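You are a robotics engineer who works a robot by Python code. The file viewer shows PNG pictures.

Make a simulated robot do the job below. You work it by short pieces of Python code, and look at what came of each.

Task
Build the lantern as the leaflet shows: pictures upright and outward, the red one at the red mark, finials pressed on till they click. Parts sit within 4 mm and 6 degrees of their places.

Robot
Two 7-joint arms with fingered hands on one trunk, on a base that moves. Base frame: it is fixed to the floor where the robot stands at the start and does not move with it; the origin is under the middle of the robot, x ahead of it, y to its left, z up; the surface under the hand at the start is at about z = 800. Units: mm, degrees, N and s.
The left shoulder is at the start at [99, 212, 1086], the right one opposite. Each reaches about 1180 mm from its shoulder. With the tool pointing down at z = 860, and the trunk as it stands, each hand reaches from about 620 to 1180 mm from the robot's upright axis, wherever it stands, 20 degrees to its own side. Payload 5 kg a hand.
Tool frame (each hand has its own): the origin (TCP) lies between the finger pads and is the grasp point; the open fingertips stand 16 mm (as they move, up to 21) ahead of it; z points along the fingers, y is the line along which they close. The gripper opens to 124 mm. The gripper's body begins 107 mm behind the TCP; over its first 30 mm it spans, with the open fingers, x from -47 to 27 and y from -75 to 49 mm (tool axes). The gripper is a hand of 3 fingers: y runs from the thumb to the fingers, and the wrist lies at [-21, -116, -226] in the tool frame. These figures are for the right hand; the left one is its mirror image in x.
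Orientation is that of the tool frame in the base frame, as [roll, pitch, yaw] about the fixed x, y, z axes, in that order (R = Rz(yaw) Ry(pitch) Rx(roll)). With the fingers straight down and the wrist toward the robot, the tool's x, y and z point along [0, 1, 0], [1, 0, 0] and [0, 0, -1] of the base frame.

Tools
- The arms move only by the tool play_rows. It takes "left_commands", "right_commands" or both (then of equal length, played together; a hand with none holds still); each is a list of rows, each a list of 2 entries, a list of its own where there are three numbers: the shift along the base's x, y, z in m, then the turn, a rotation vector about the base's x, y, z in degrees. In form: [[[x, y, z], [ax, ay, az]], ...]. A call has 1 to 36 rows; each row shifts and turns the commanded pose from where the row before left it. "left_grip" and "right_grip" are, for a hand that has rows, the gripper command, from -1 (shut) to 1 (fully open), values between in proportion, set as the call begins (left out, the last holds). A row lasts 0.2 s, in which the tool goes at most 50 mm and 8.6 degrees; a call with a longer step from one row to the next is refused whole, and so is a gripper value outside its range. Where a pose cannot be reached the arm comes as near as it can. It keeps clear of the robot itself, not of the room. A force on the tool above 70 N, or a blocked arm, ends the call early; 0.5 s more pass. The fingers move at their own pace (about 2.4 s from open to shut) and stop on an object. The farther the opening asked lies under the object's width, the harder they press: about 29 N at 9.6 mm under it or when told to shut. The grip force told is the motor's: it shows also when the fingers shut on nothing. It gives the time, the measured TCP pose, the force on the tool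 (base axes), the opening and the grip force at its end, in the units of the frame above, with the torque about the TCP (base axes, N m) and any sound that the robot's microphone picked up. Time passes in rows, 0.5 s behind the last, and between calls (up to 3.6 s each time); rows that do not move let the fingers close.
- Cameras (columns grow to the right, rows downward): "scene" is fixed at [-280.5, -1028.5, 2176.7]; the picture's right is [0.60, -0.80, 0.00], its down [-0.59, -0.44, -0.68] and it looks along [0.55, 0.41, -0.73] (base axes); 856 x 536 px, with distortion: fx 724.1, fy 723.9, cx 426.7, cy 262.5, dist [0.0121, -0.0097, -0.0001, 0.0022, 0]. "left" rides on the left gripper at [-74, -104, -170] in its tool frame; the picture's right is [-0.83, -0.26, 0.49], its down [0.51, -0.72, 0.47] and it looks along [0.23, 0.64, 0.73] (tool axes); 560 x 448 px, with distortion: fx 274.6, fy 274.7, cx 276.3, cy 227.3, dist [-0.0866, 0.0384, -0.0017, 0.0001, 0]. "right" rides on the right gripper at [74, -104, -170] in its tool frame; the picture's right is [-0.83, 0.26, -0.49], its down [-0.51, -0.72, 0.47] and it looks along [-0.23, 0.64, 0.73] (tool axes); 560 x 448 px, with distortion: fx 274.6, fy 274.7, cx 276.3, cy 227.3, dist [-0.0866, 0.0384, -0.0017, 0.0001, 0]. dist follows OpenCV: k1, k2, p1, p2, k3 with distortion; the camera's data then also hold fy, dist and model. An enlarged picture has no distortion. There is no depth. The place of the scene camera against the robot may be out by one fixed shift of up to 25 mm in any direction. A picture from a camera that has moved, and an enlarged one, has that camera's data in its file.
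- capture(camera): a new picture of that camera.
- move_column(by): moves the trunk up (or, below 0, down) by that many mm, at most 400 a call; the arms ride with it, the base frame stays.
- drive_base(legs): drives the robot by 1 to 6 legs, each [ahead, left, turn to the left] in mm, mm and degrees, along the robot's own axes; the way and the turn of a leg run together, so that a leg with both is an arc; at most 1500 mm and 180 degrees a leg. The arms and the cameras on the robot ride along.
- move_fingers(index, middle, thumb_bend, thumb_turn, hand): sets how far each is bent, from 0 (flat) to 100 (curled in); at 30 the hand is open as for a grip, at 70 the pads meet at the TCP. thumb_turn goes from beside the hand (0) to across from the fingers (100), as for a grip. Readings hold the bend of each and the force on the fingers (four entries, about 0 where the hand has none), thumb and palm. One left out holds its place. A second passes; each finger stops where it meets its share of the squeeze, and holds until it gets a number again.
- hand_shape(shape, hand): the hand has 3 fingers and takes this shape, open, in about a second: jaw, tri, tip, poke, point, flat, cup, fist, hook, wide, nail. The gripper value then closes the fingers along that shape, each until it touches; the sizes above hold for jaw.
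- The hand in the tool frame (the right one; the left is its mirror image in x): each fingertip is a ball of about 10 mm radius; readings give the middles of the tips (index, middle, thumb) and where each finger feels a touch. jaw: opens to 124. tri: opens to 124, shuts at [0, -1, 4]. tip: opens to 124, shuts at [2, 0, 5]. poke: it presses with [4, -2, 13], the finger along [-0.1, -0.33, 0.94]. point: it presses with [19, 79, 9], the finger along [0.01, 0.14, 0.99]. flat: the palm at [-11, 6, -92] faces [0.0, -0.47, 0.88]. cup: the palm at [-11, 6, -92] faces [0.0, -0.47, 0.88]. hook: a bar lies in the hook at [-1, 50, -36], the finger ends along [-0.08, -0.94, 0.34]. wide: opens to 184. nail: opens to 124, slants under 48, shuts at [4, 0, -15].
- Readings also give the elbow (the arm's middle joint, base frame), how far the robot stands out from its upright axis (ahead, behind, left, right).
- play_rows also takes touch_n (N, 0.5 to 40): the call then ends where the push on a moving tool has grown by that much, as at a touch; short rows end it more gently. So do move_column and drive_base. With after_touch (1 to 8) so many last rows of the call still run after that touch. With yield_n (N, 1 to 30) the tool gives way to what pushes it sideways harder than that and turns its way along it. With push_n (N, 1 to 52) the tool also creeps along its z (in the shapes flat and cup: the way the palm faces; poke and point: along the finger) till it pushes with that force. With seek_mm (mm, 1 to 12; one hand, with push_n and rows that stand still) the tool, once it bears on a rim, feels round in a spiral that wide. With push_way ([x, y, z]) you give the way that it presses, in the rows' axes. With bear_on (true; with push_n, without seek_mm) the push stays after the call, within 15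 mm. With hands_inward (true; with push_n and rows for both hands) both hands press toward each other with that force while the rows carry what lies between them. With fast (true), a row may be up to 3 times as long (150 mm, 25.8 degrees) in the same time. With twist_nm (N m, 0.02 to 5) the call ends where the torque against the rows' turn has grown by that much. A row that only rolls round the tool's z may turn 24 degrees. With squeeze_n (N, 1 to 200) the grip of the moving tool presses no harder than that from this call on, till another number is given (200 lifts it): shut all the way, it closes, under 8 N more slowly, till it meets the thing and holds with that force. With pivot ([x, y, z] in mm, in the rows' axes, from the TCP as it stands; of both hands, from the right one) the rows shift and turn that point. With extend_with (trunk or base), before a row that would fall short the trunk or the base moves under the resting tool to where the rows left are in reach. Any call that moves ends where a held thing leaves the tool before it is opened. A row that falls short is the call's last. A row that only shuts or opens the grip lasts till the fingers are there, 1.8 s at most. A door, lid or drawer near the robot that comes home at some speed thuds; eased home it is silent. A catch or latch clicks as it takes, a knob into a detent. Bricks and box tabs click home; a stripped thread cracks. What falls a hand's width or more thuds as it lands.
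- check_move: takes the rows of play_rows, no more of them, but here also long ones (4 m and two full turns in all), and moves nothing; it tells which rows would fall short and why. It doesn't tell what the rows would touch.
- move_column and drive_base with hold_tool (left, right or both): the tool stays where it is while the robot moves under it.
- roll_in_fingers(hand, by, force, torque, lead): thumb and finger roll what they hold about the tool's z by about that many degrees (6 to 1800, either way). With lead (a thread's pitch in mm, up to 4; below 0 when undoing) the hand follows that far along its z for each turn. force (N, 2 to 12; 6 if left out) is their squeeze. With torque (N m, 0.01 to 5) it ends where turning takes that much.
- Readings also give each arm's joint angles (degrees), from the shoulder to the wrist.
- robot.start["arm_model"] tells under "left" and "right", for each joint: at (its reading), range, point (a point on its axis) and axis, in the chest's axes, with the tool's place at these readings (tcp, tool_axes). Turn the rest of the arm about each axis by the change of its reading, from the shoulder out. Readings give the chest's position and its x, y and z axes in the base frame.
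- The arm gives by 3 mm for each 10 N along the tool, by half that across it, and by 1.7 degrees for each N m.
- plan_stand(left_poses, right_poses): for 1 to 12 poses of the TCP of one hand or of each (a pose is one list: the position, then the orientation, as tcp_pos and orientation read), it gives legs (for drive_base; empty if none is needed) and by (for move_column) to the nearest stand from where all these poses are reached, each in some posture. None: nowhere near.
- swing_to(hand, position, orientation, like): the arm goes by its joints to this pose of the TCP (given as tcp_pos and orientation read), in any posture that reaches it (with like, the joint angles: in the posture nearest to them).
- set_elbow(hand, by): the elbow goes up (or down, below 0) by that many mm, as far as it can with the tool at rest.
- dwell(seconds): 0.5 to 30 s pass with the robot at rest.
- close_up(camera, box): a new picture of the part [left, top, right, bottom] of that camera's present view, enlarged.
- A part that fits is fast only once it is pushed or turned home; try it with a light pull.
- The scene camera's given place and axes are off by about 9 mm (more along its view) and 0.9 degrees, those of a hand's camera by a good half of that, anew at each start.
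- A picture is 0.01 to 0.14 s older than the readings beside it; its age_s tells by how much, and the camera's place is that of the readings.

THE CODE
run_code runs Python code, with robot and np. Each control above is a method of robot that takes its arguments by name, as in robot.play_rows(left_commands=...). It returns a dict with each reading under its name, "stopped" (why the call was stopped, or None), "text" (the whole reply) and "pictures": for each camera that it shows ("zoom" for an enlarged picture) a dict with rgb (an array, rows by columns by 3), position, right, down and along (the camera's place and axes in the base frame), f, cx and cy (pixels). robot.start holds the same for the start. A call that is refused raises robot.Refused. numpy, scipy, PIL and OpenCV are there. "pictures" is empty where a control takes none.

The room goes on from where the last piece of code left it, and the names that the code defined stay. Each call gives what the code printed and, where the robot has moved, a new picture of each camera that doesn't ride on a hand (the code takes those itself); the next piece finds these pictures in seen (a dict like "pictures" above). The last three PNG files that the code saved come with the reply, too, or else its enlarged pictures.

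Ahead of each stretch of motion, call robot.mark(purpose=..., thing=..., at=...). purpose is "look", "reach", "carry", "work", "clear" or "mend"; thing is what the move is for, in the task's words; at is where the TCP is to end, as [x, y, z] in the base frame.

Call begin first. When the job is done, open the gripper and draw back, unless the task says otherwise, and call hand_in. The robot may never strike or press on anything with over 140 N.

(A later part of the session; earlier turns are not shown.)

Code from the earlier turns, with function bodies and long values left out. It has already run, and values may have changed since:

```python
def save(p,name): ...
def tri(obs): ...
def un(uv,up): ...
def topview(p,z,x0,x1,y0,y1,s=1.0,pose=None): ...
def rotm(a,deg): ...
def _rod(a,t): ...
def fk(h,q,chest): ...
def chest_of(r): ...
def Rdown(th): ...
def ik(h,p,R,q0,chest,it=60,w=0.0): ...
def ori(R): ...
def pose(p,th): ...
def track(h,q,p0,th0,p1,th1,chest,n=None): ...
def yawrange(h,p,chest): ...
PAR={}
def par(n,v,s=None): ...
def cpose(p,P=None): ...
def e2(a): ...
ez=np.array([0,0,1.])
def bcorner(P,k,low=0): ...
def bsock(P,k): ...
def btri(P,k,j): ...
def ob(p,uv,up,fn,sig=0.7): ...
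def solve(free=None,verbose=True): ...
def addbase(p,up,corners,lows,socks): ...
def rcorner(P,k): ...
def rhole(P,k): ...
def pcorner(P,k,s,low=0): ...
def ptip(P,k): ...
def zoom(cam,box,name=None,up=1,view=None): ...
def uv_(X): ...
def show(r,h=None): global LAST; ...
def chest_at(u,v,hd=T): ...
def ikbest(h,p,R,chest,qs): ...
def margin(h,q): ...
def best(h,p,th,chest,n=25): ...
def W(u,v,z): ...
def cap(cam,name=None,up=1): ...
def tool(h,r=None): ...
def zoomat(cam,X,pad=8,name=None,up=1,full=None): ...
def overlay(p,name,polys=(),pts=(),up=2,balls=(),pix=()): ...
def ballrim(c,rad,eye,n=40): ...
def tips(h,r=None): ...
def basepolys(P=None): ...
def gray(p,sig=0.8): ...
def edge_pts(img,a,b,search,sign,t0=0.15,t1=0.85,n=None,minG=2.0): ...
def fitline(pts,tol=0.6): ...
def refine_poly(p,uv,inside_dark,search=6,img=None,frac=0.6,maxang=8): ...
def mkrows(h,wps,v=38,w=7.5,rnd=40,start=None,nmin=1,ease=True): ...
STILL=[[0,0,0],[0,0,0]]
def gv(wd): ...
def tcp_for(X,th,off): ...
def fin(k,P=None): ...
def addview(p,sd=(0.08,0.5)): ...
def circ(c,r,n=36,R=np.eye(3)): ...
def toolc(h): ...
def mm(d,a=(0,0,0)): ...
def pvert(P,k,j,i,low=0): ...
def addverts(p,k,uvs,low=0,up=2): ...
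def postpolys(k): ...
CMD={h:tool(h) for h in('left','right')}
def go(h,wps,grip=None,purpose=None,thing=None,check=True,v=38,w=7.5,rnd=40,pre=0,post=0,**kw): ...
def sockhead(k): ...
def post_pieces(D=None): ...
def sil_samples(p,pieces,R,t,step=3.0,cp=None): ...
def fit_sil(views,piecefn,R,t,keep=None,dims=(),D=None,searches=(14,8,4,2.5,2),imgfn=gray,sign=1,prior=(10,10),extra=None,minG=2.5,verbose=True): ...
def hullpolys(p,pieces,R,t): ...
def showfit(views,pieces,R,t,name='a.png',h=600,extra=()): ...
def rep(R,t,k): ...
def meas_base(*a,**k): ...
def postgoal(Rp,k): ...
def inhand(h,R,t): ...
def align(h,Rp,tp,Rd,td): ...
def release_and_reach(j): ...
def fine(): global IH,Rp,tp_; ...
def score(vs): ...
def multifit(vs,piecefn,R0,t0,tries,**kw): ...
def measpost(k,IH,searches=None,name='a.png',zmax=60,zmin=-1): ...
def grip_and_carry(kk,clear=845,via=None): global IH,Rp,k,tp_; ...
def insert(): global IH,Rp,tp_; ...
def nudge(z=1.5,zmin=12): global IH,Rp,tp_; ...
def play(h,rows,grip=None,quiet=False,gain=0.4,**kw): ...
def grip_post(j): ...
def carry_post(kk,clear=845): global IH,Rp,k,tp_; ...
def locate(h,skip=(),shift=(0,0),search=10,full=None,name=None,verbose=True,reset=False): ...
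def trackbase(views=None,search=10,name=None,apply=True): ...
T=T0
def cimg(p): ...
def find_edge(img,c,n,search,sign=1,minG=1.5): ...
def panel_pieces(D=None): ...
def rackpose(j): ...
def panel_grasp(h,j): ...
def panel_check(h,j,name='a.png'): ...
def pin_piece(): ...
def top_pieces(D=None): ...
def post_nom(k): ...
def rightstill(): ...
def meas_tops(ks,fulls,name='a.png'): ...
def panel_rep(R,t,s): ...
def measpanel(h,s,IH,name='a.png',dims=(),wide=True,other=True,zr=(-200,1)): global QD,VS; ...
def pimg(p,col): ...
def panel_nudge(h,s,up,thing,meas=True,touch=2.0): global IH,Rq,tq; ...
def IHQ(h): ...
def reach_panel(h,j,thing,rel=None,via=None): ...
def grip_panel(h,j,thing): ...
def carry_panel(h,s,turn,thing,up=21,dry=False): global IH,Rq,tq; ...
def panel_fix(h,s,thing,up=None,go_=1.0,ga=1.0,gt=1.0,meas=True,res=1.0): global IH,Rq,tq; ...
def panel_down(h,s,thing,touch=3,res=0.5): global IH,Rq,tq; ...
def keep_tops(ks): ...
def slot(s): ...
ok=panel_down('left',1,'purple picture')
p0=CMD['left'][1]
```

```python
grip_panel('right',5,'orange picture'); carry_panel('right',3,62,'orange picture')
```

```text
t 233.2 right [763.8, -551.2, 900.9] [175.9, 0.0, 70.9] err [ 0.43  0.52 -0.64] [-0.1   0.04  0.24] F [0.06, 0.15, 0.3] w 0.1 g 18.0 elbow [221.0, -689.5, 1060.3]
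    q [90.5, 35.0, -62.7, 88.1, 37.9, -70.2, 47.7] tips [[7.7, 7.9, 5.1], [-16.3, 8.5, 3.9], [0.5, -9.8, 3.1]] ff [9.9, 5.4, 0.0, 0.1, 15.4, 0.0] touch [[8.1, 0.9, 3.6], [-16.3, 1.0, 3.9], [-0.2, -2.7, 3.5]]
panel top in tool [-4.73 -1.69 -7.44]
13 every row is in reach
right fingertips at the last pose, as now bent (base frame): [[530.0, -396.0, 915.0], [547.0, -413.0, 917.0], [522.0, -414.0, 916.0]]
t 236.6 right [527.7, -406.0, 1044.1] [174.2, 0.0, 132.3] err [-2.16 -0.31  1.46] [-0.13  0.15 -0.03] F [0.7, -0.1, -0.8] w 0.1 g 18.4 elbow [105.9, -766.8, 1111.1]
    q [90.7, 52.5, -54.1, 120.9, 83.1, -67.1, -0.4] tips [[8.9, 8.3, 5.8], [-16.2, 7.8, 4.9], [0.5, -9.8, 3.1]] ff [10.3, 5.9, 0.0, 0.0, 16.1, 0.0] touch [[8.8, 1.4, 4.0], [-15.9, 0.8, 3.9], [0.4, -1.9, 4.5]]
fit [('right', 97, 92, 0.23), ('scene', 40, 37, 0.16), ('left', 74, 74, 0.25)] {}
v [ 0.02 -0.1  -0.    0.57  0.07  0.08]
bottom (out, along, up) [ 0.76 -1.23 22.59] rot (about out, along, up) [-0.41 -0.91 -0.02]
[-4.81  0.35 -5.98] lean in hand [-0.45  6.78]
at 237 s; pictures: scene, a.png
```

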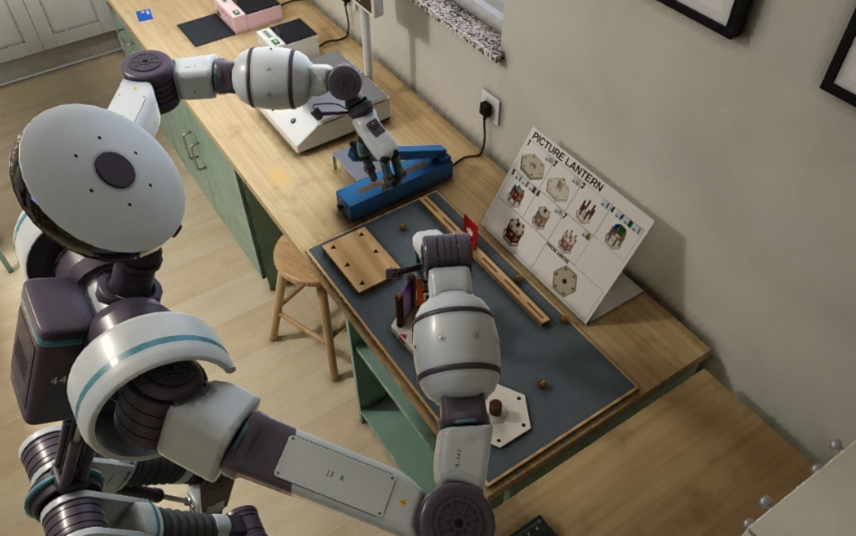

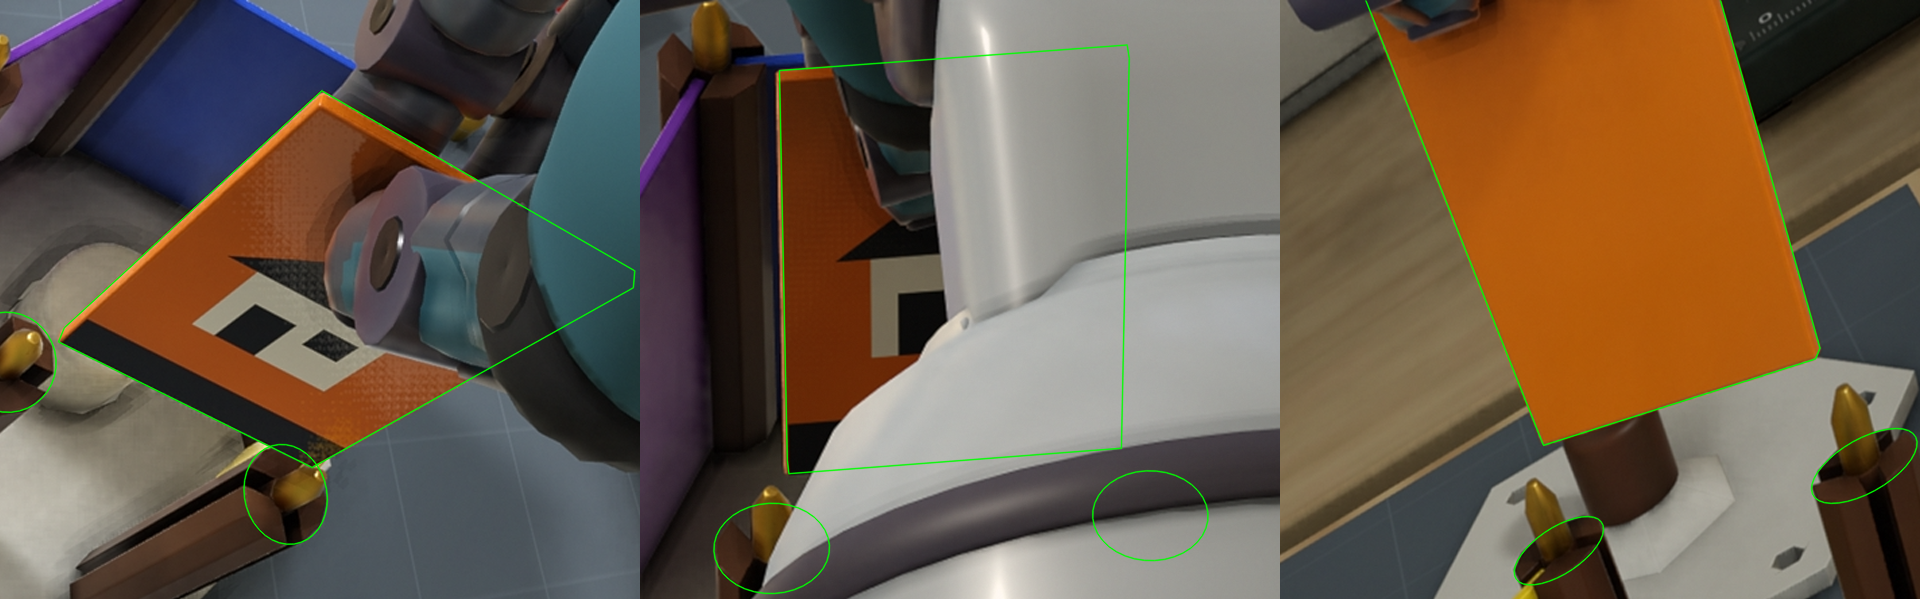

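```python
panel_fix('right',3,'orange picture',up=3.5)
```

```text
t 238.5 right [528.3, -408.2, 1026.6] [173.3, 0.6, 132.2] err [ 0.73 -1.29  1.6 ] [-0.23 -0.03 -0.14] F [0.0, 0.1, -0.1] w 0.1 g 18.1 elbow [95.4, -765.4, 1102.4]
    q [88.5, 53.3, -54.3, 121.3, 81.5, -64.7, -1.5] tips [[8.9, 8.3, 5.8], [-14.8, 7.6, 4.8], [0.5, -9.8, 3.1]] ff [10.1, 6.3, 0.0, 0.0, 16.3, 0.0] touch [[8.8, 1.1, 3.9], [-14.4, 1.0, 4.5], [0.1, -1.9, 4.3]]
fit [('right', 94, 78, 0.32), ('scene', 2, 2, 0.01), ('left', 81, 81, 0.25)] {}
v [ 0.02  0.01 -0.01  0.05  0.07 -0.31]
bottom (out, along, up) [0.23 1.62 4.3 ] rot (about out, along, up) [ 0.19  0.3  -0.02]
[-5.2   0.55 -5.8 ] lean in hand [-0.39  6.38]
at 238 s; pictures: scene, a.png
```

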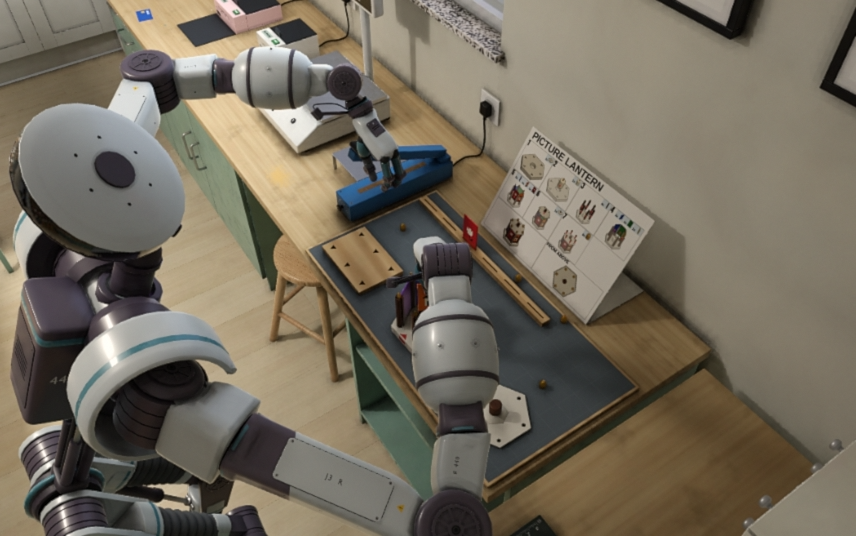

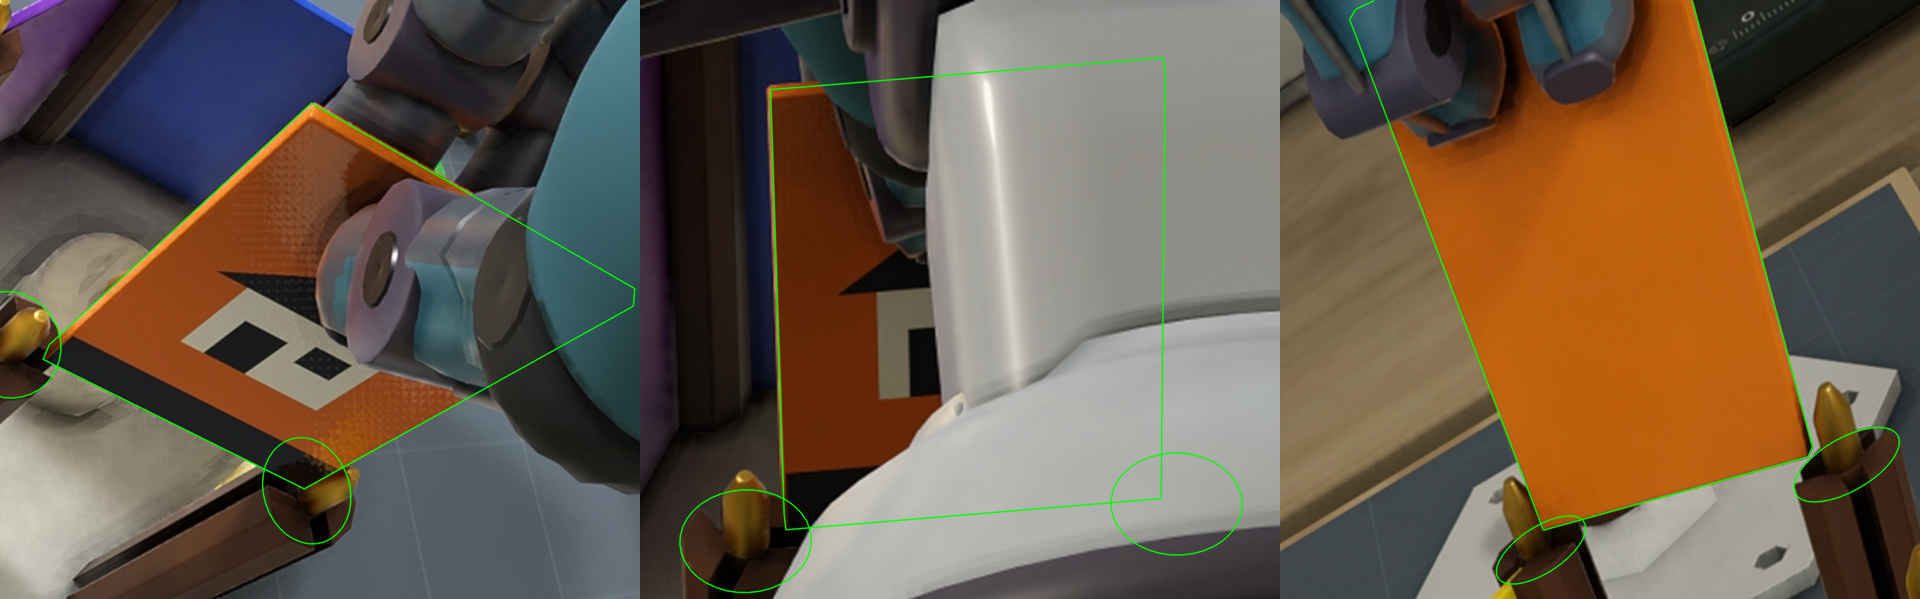

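```python
ok=panel_down('right',3,'orange picture'); print(ok)
```

```text
t 244.2 right [527.5, -406.8, 921.2] [173.2, 0.6, 132.4] err [-0.2  -0.44  3.86] [-0.07 -0.09  0.1 ] F [-1.1, 0.1, 0.2] w 0.1 g 18.6 elbow [74.7, -761.7, 1061.5]
    q [80.2, 53.8, -58.1, 120.0, 74.5, -56.9, -4.8] tips [[8.9, 8.3, 5.8], [-14.6, 8.1, 4.0], [0.7, -10.3, 2.8]] ff [10.2, 6.2, 0.0, 0.1, 16.4, 0.1] touch [[9.5, 0.8, 4.1], [-15.3, 0.2, 3.9], [-0.4, -2.1, 4.2]]
    STOP stopped in row 25 (right hand): the force on the tool changed by as much as was asked; the commanded pose now lies on the row's line, as far along as the tool got {}
went down 105.39999999999986 of 105.29886941481357
base moved by [-0.    0.2  -0.05] now [ 573.53 -371.38  -17.39] 61 53 0.21
True
at 244 s; pictures: scene, b.png
```

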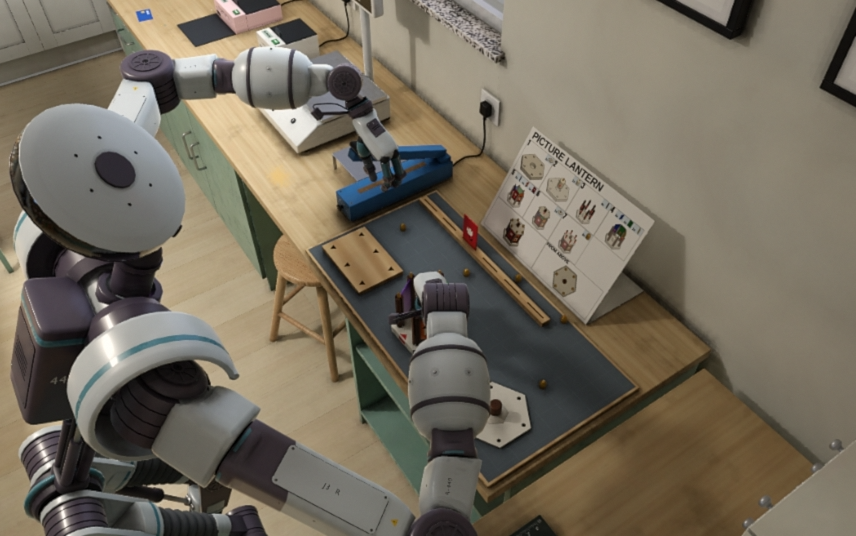

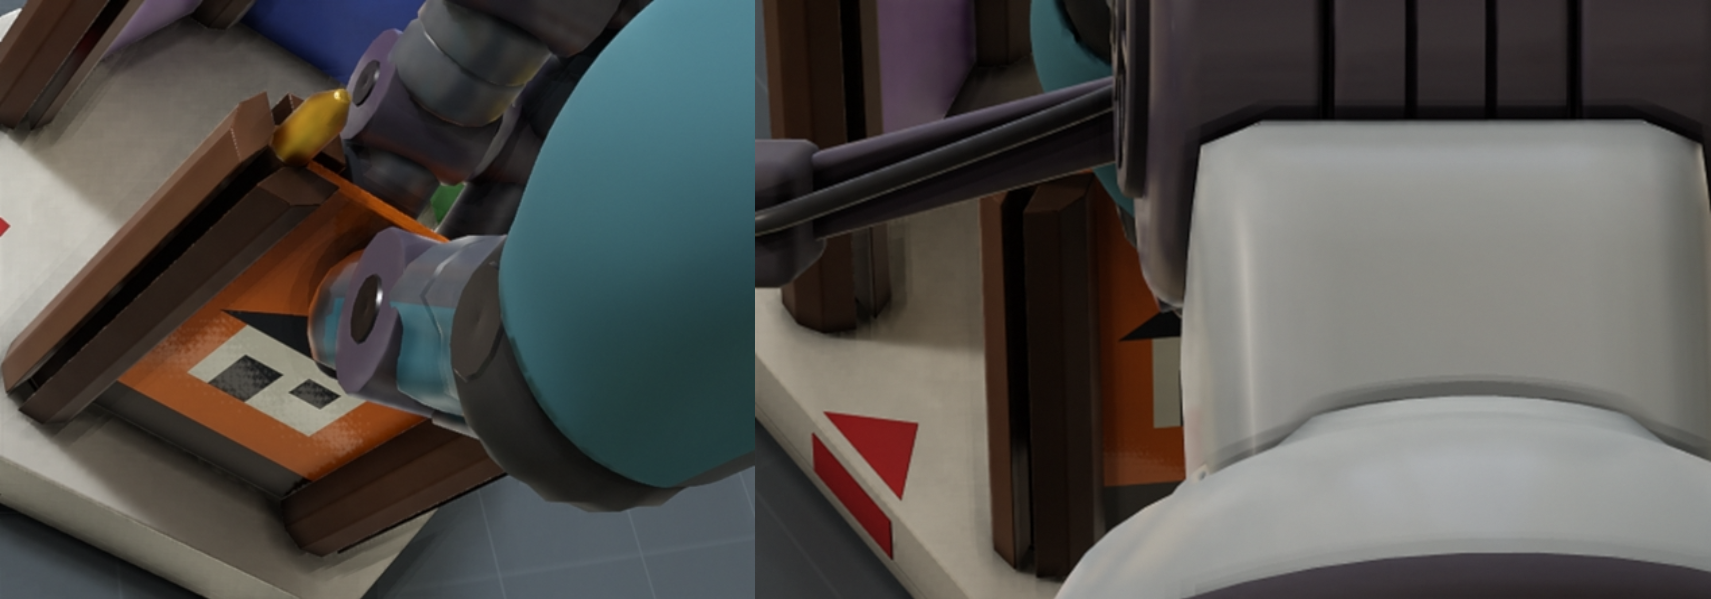

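```python
p0=CMD['right'][1]; rc=np.array(PAR['roof'][:3]); hv=np.r_[rc[:2],925]
robot.mark(purpose='clear',thing='orange picture',at=(p0+[0,0,66]).tolist())
play('right',[STILL],grip=gv(26),quiet=True)
mid=p0+(hv-p0)*0.6; mid[2]=p0[2]+66
go('right',[(p0+[0,0,68],None),(mid,T+42),(hv,T+30)],purpose='reach',thing='roof',rnd=24,v=36)
reach_panel('left',2,'red picture')
pr=cap('right','b.png',2)
```

```text
t 248.3 right [468.3, -627.5, 924.0] [180.0, -0.2, 100.6] err [ 0.01 -0.   -1.  ] [0.2  0.04 0.19] F [0.2, 0.9, -0.1] w 27.0 g 0.1 elbow [-66.6, -797.7, 1139.3]
    q [75.9, 73.0, -53.0, 118.4, 71.0, -55.9, 12.8] tips [[8.0, 22.3, 4.8], [-15.6, 22.0, 4.9], [-0.1, -23.5, 3.4]] ff [0.1, 0.0, 0.0, 0.0, 0.0, 0.1] touch None
t 251.3 left [849.8, -307.5, 900.2] [175.8, 0.0, 70.7] err [-0.78 -1.58 -1.67] [0.13 0.24 0.18] F [-0.8, -0.7, 0.7] w 27.2 g 0.1 elbow [579.1, 150.2, 1250.9]
    q [121.4, 33.8, -110.1, 88.2, 52.2, -53.2, 74.1] tips [[-9.1, 23.3, 5.2], [16.6, 22.9, 4.7], [0.7, -24.0, 3.3]] ff [0.0, 0.1, 0.1, 0.0, 0.0, 0.0] touch None
panel top in tool [ 6.36 -1.18 -8.04]
at 251 s; pictures: scene, a.png, b.png
```

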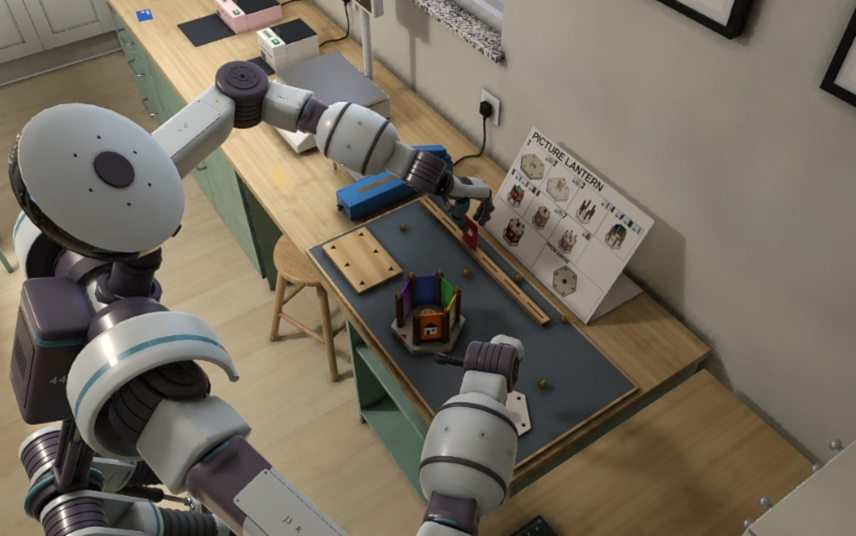

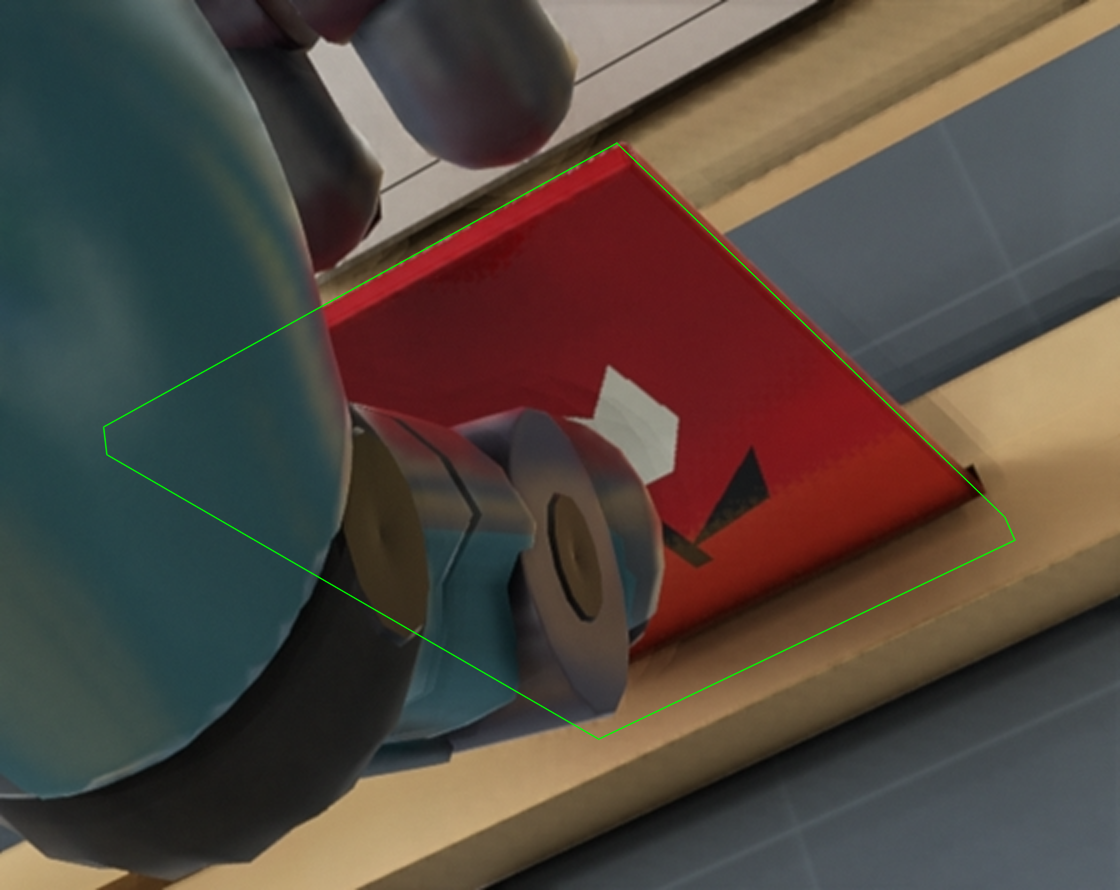

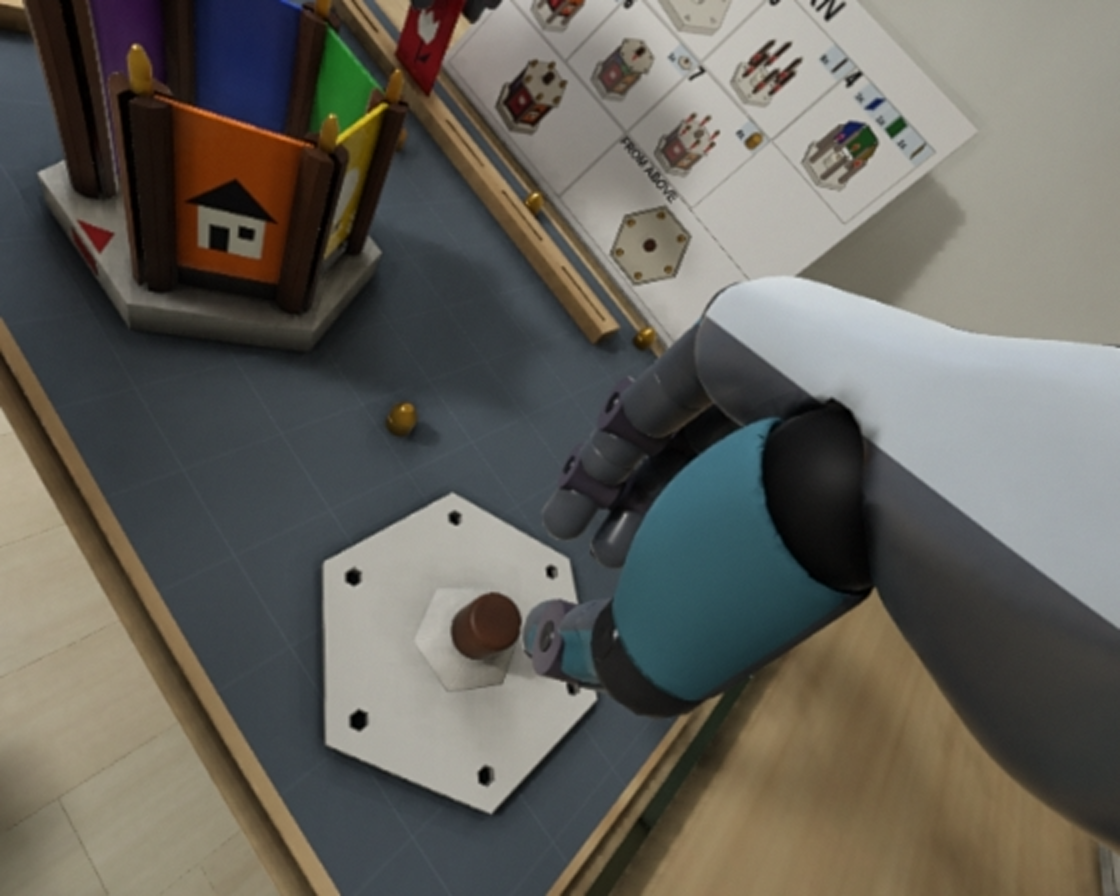

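```python
grip_panel('left',2,'red picture'); carry_panel('left',2,2,'red picture')
```

```text
t 253.0 left [851.5, -305.4, 902.9] [175.8, 0.0, 70.7] err [ 0.61 -0.13  0.38] [0.08 0.14 0.11] F [-0.15, 0.05, 0.12] w 2.0 g 18.1 elbow [578.3, 154.7, 1253.0]
    q [121.5, 33.9, -110.0, 88.1, 52.4, -53.2, 73.8] tips [[-8.3, 5.5, 3.9], [15.4, 5.7, 5.6], [-0.1, -11.5, 3.1]] ff [7.0, 5.1, 0.0, 0.0, 12.3, 0.0] touch [[-8.0, -0.5, 2.9], [16.3, -1.1, 4.1], [0.1, -3.4, 3.4]]
panel top in tool [ 3.82 -2.29 -5.41]
14 every row is in reach
left fingertips at the last pose, as now bent (base frame): [[523.0, -369.0, 916.0], [530.0, -347.0, 915.0], [508.0, -356.0, 915.0]]
t 256.3 left [519.9, -360.5, 1043.5] [173.8, 0.1, 72.4] err [ 0.28 -0.73  0.86] [-0.16 -0.16 -0.09] F [-0.2, -0.1, -0.8] w 1.6 g 17.6 elbow [566.9, 97.4, 1353.6]
    q [134.8, 26.9, -103.3, 128.3, 56.5, -87.5, 107.3] tips [[-8.3, 5.5, 3.9], [16.4, 5.0, 4.2], [-0.1, -11.5, 3.1]] ff [8.7, 5.5, 0.0, 0.0, 14.1, 0.0] touch [[-8.1, -0.7, 2.5], [15.4, -1.5, 4.0], [0.3, -3.2, 2.9]]
fit [('left', 72, 60, 0.36), ('scene', 109, 103, 0.39), ('right', 14, 11, 0.35)] {}
v [ 0.08  0.04  0.06 -0.28  0.49  0.2 ]
bottom (out, along, up) [-0.86  1.87 21.21] rot (about out, along, up) [0.64 0.48 3.17]
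[ 3.71 -1.4  -5.58] lean in hand [0.59 5.63]
at 256 s; pictures: scene, a.png
```

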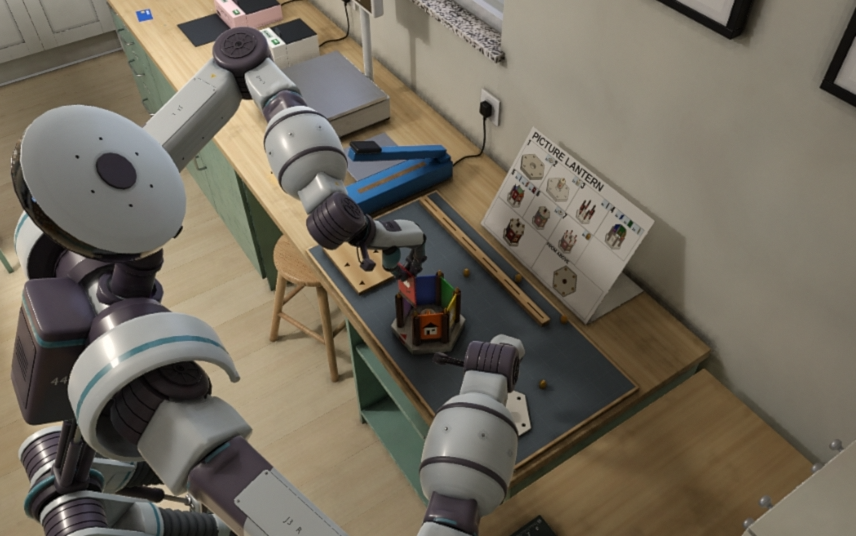

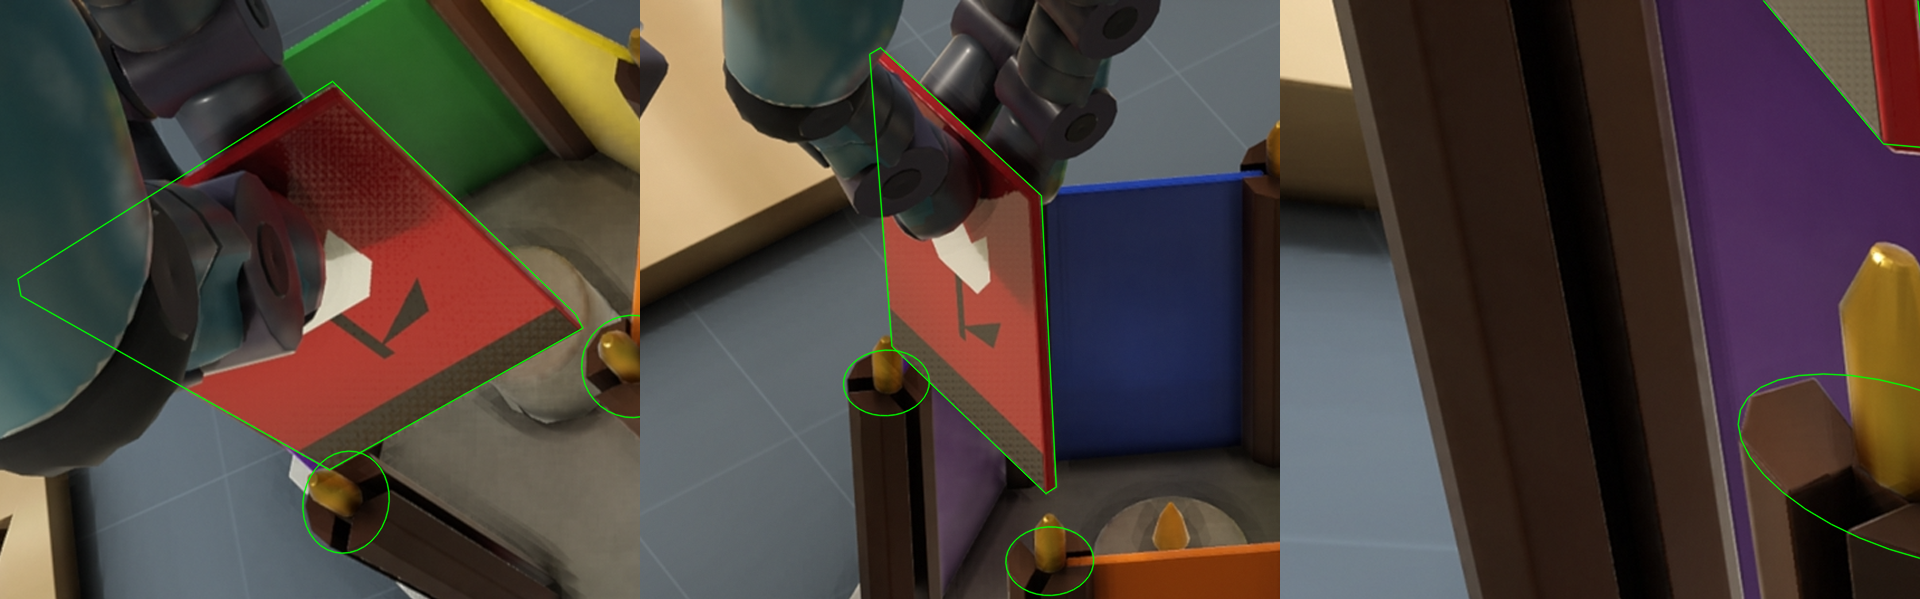

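```python
panel_fix('left',2,'red picture',up=3.5)
```

```text
t 257.9 left [520.7, -359.6, 1025.9] [174.4, -1.0, 69.5] err [0.82 0.1  0.16] [ 0.38 -0.16  0.22] F [0.4, 0.2, -0.4] w 0.5 g 18.5 elbow [568.5, 100.7, 1346.7]
    q [134.1, 27.1, -105.0, 128.2, 54.9, -85.1, 105.0] tips [[-7.9, 6.8, 3.6], [16.7, 5.3, 5.0], [-0.1, -11.5, 3.1]] ff [8.8, 6.2, 0.0, 0.1, 15.0, 0.0] touch [[-7.9, 0.5, 3.2], [15.4, -2.1, 4.1], [0.4, -3.7, 4.8]]
fit [('left', 87, 47, 0.56), ('scene', 98, 83, 0.33), ('right', 27, 26, 0.37)] {}
v [ 0.14  0.03  0.06 -0.22  0.83 -0.01]
bottom (out, along, up) [-0.17 -0.96  3.68] rot (about out, along, up) [-0.72 -0.15  0.3 ]
[ 2.63 -1.55 -5.76] lean in hand [0.41 5.69]
at 258 s; pictures: scene, a.png
```

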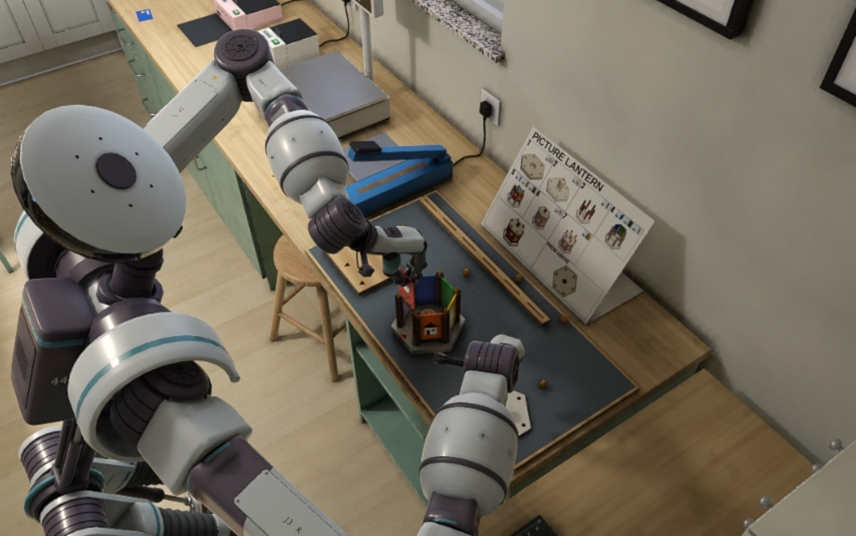

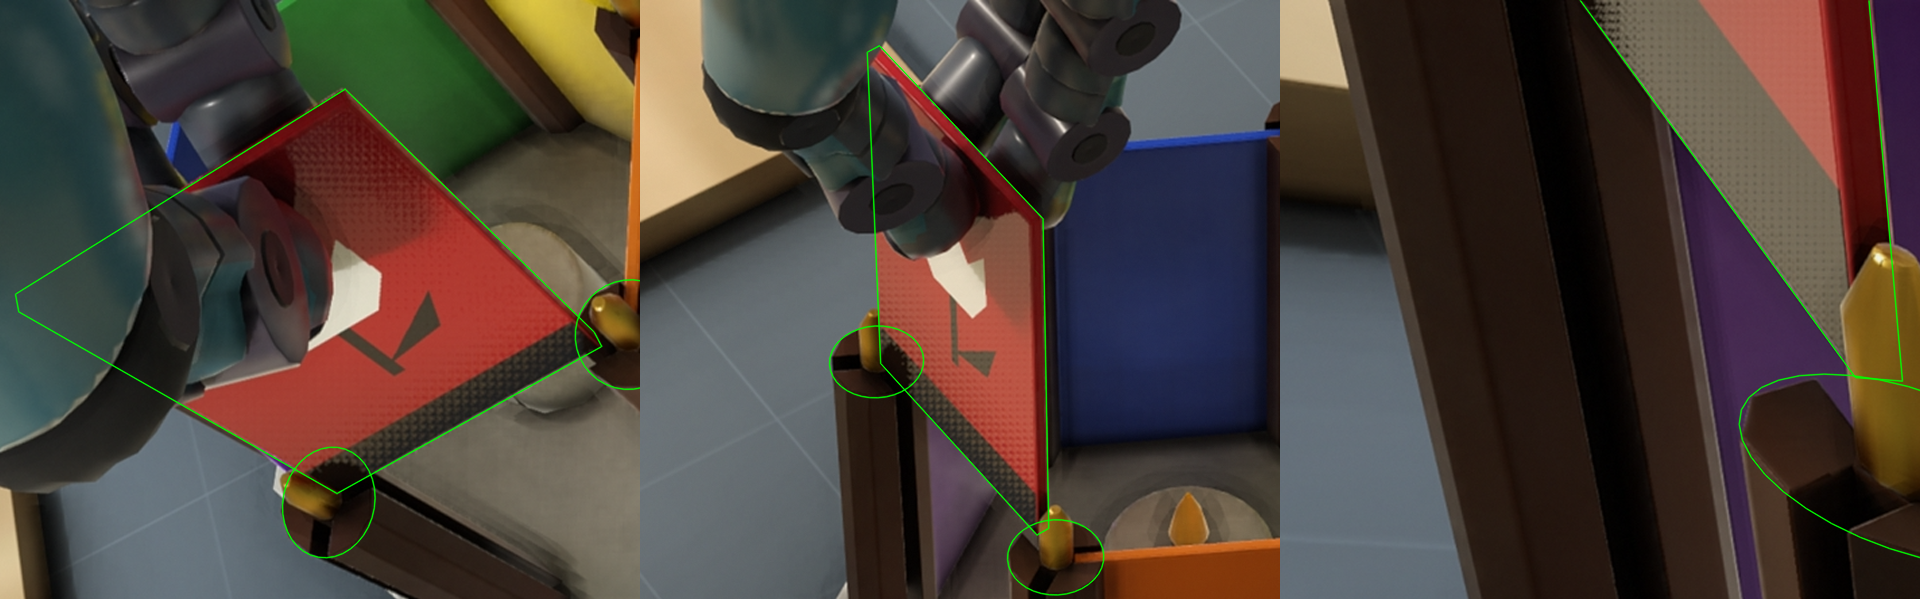

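```python
ok=panel_down('left',2,'red picture'); print(ok)
```

```text
t 263.7 left [519.5, -358.3, 920.8] [174.4, -0.9, 69.0] err [-0.6   1.07  2.68] [ 0.14 -0.06 -0.07] F [-0.4, -0.6, 2.1] w 0.9 g 17.9 elbow [583.6, 83.3, 1283.7]
    q [125.6, 25.5, -111.9, 126.9, 42.7, -83.2, 109.5] tips [[-9.2, 6.6, 4.5], [16.1, 6.2, 4.1], [-0.1, -11.5, 3.1]] ff [9.5, 6.9, 0.0, 0.0, 16.3, 0.0] touch [[-9.1, -0.2, 3.4], [15.1, -1.9, 4.1], [-0.1, -3.9, 2.9]]
    STOP stopped in row 25 (left hand): the force on the tool changed by as much as was asked; the commanded pose now lies on the row's line, as far along as the tool got {}
went down 105.10000000000014 of 104.68132011597231
base moved by [-0.03 -0.09  0.06] now [ 573.5  -371.47  -17.33] 118 87 0.37
True
at 264 s; pictures: scene, b.png
```

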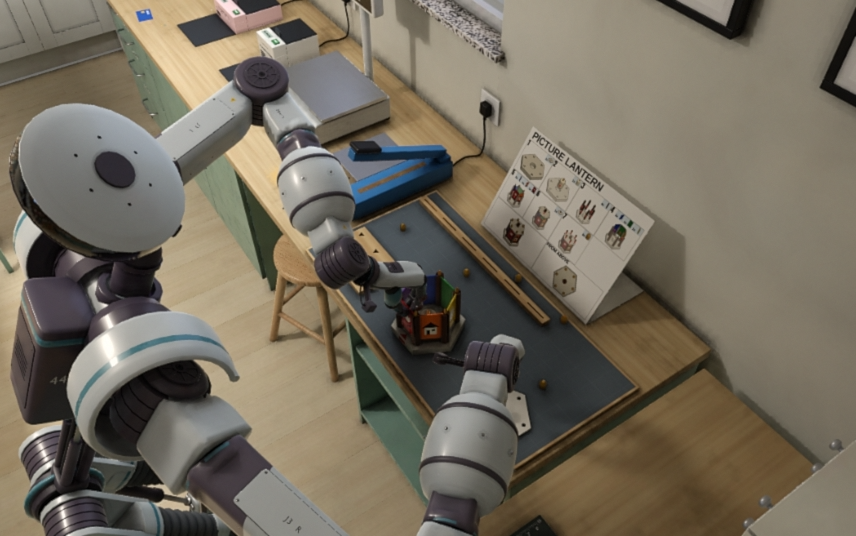

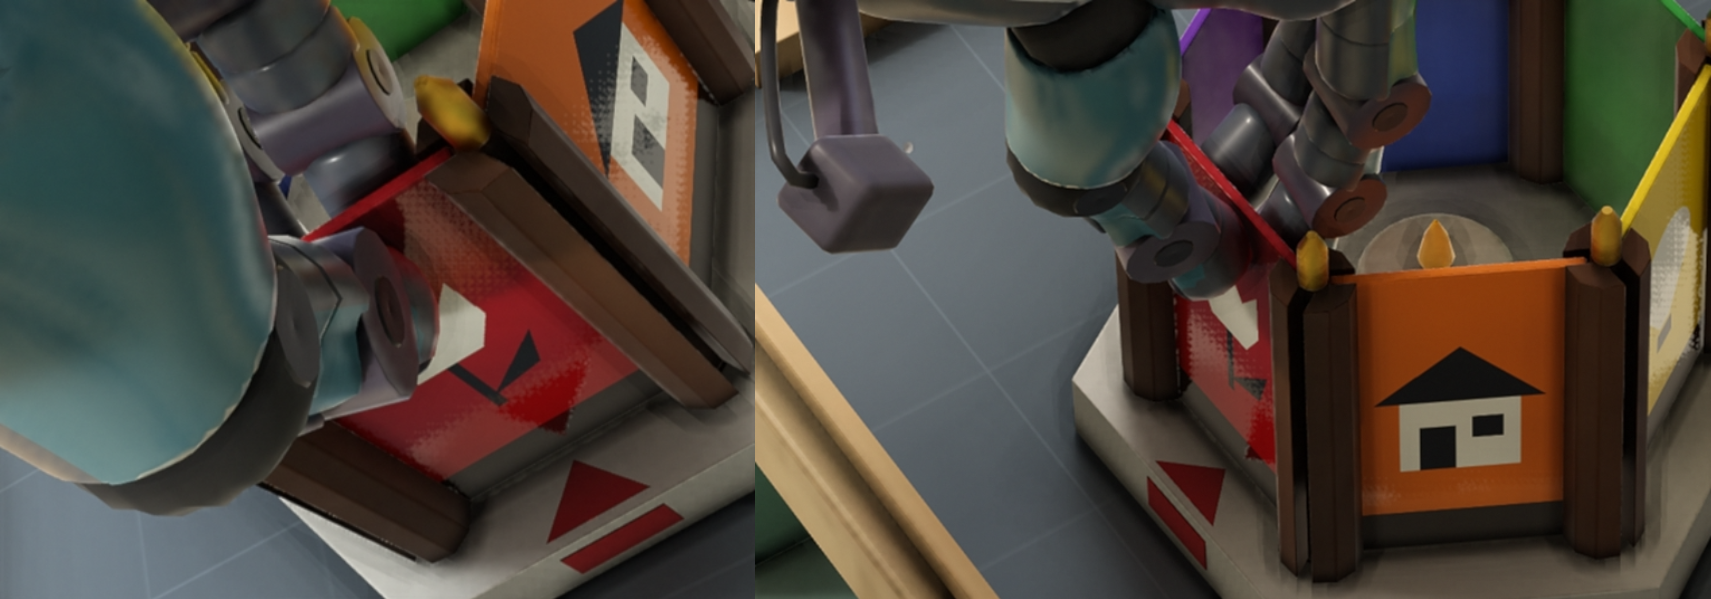

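```python
p0=CMD['left'][1]; f1=np.array(fin(1)) if True else None; print(f1)
hv=np.r_[f1[:2],990]
robot.mark(purpose='clear',thing='red picture',at=hv.tolist())
play('left',[STILL],grip=gv(26),quiet=True)
go('left',[(p0+[0,0,68],None),(hv,T-75)],purpose='clear',thing='red picture',rnd=22,v=36)
pl=cap('left','b.png',2); pr=cap('right')
z=zoomat('right',[rc+[x,y,0] for x in(-70,70) for y in (-70,70)],5,full=pr); save(z['rgb'],'a.png')
```

```text
[ 799.91 -117.64  828.87]
t 268.5 left [799.1, -116.8, 990.5] [179.7, 0.3, -4.6] err [-0.81  0.84  0.5 ] [-0.28  0.32 -0.01] F [0.0, -0.2, -0.3] w 26.3 g 0.0 elbow [519.2, 305.5, 1263.6]
    q [126.0, 54.0, -104.3, 84.4, 125.9, -58.6, -55.4] tips [[-8.8, 22.1, 4.6], [16.2, 22.0, 4.5], [-0.2, -23.0, 3.6]] ff [0.0, 0.1, 0.1, 0.0, 0.0, 0.0] touch None
at 269 s; pictures: scene, b.png, a.png
```

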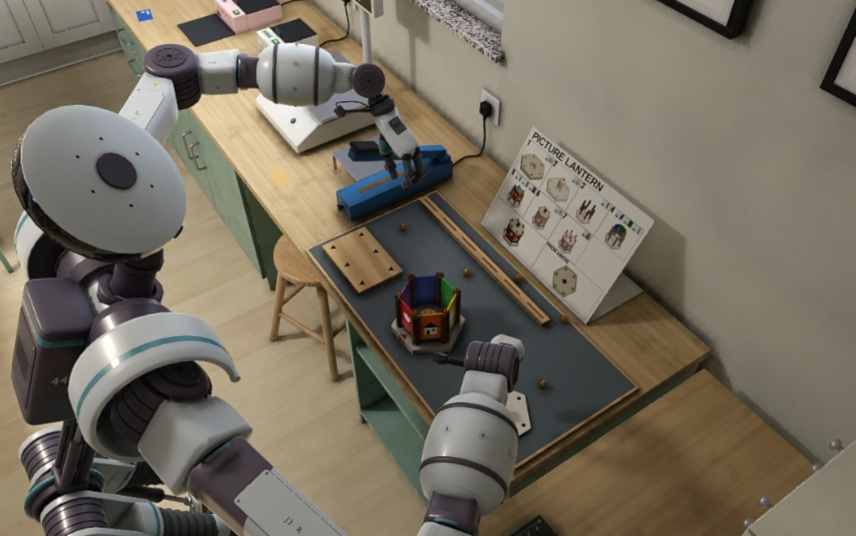

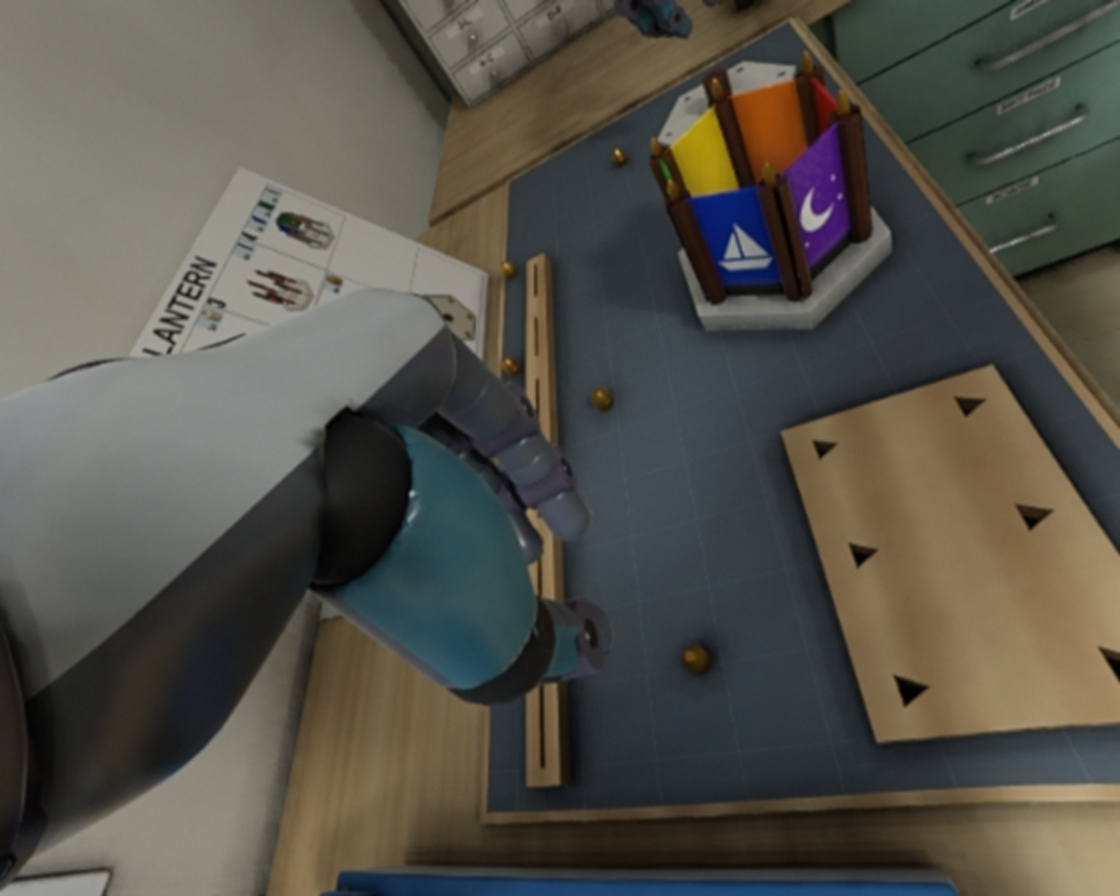

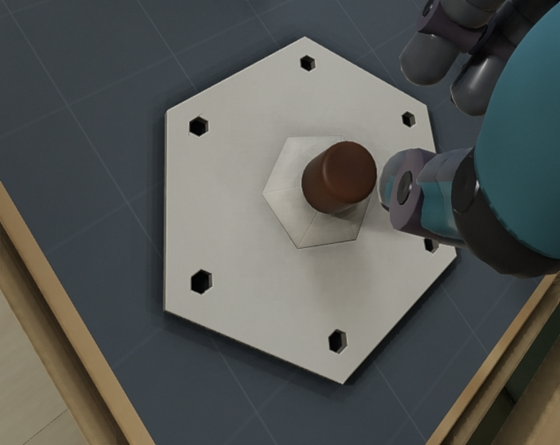

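```python
locate('right',full=pr,search=8); locate('left',full=pl,search=8)
print(PAR['rdim'],PAR['bdim'],PAR['roof'])
RD=dict(R=float(PAR['rdim'][0]),th=5.0,kr=12.0,kh=38.0,k0=8.0)
def roof_pieces(D=None):
    D=D or RD
    a=np.arange(6)*60; b=np.arange(24)*15
    pl_=np.array([D['R']*e2(x)+[0,0,z] for z in(0,-D['th']) for x in a])
    kn=np.array([r_*e2(x)+[0,0,z] for r_,z in((D['kr'],D['k0']),(D['kr'],D['kh']-1.5),(D['kr']-1.5,D['kh'])) for x in b])
    return [pl_,kn]
Rr=rotm(ez,PAR['roof'][3]); tr=np.array(PAR['roof'][:3])
z=zoomat('right',roof_pieces()[0]@Rr.T+tr,6,full=pr)
overlay(z,'a.png',hullpolys(z,roof_pieces(),Rr,tr)+[circ(rhole(PAR,k),4.5) for k in range(6)],up=2)
z2=zoomat('right',roof_pieces()[1]@Rr.T+tr,12,full=pr)
overlay(z2,'b.png',hullpolys(z2,roof_pieces(),Rr,tr),up=2)
```

```text
located right101 139 116 [-0.03  0.1   0.07 -0.8  -0.08 -0.26] rms 0.33
  located left101 162 160 [-0.01  0.09  0.03 -0.3  -0.29 -0.03] rms 0.28
[82.1] [87.95 65.93  8.8  19.47] [ 468.29 -627.5   814.28  -19.62]
at 269 s; pictures: a.png, b.png
```

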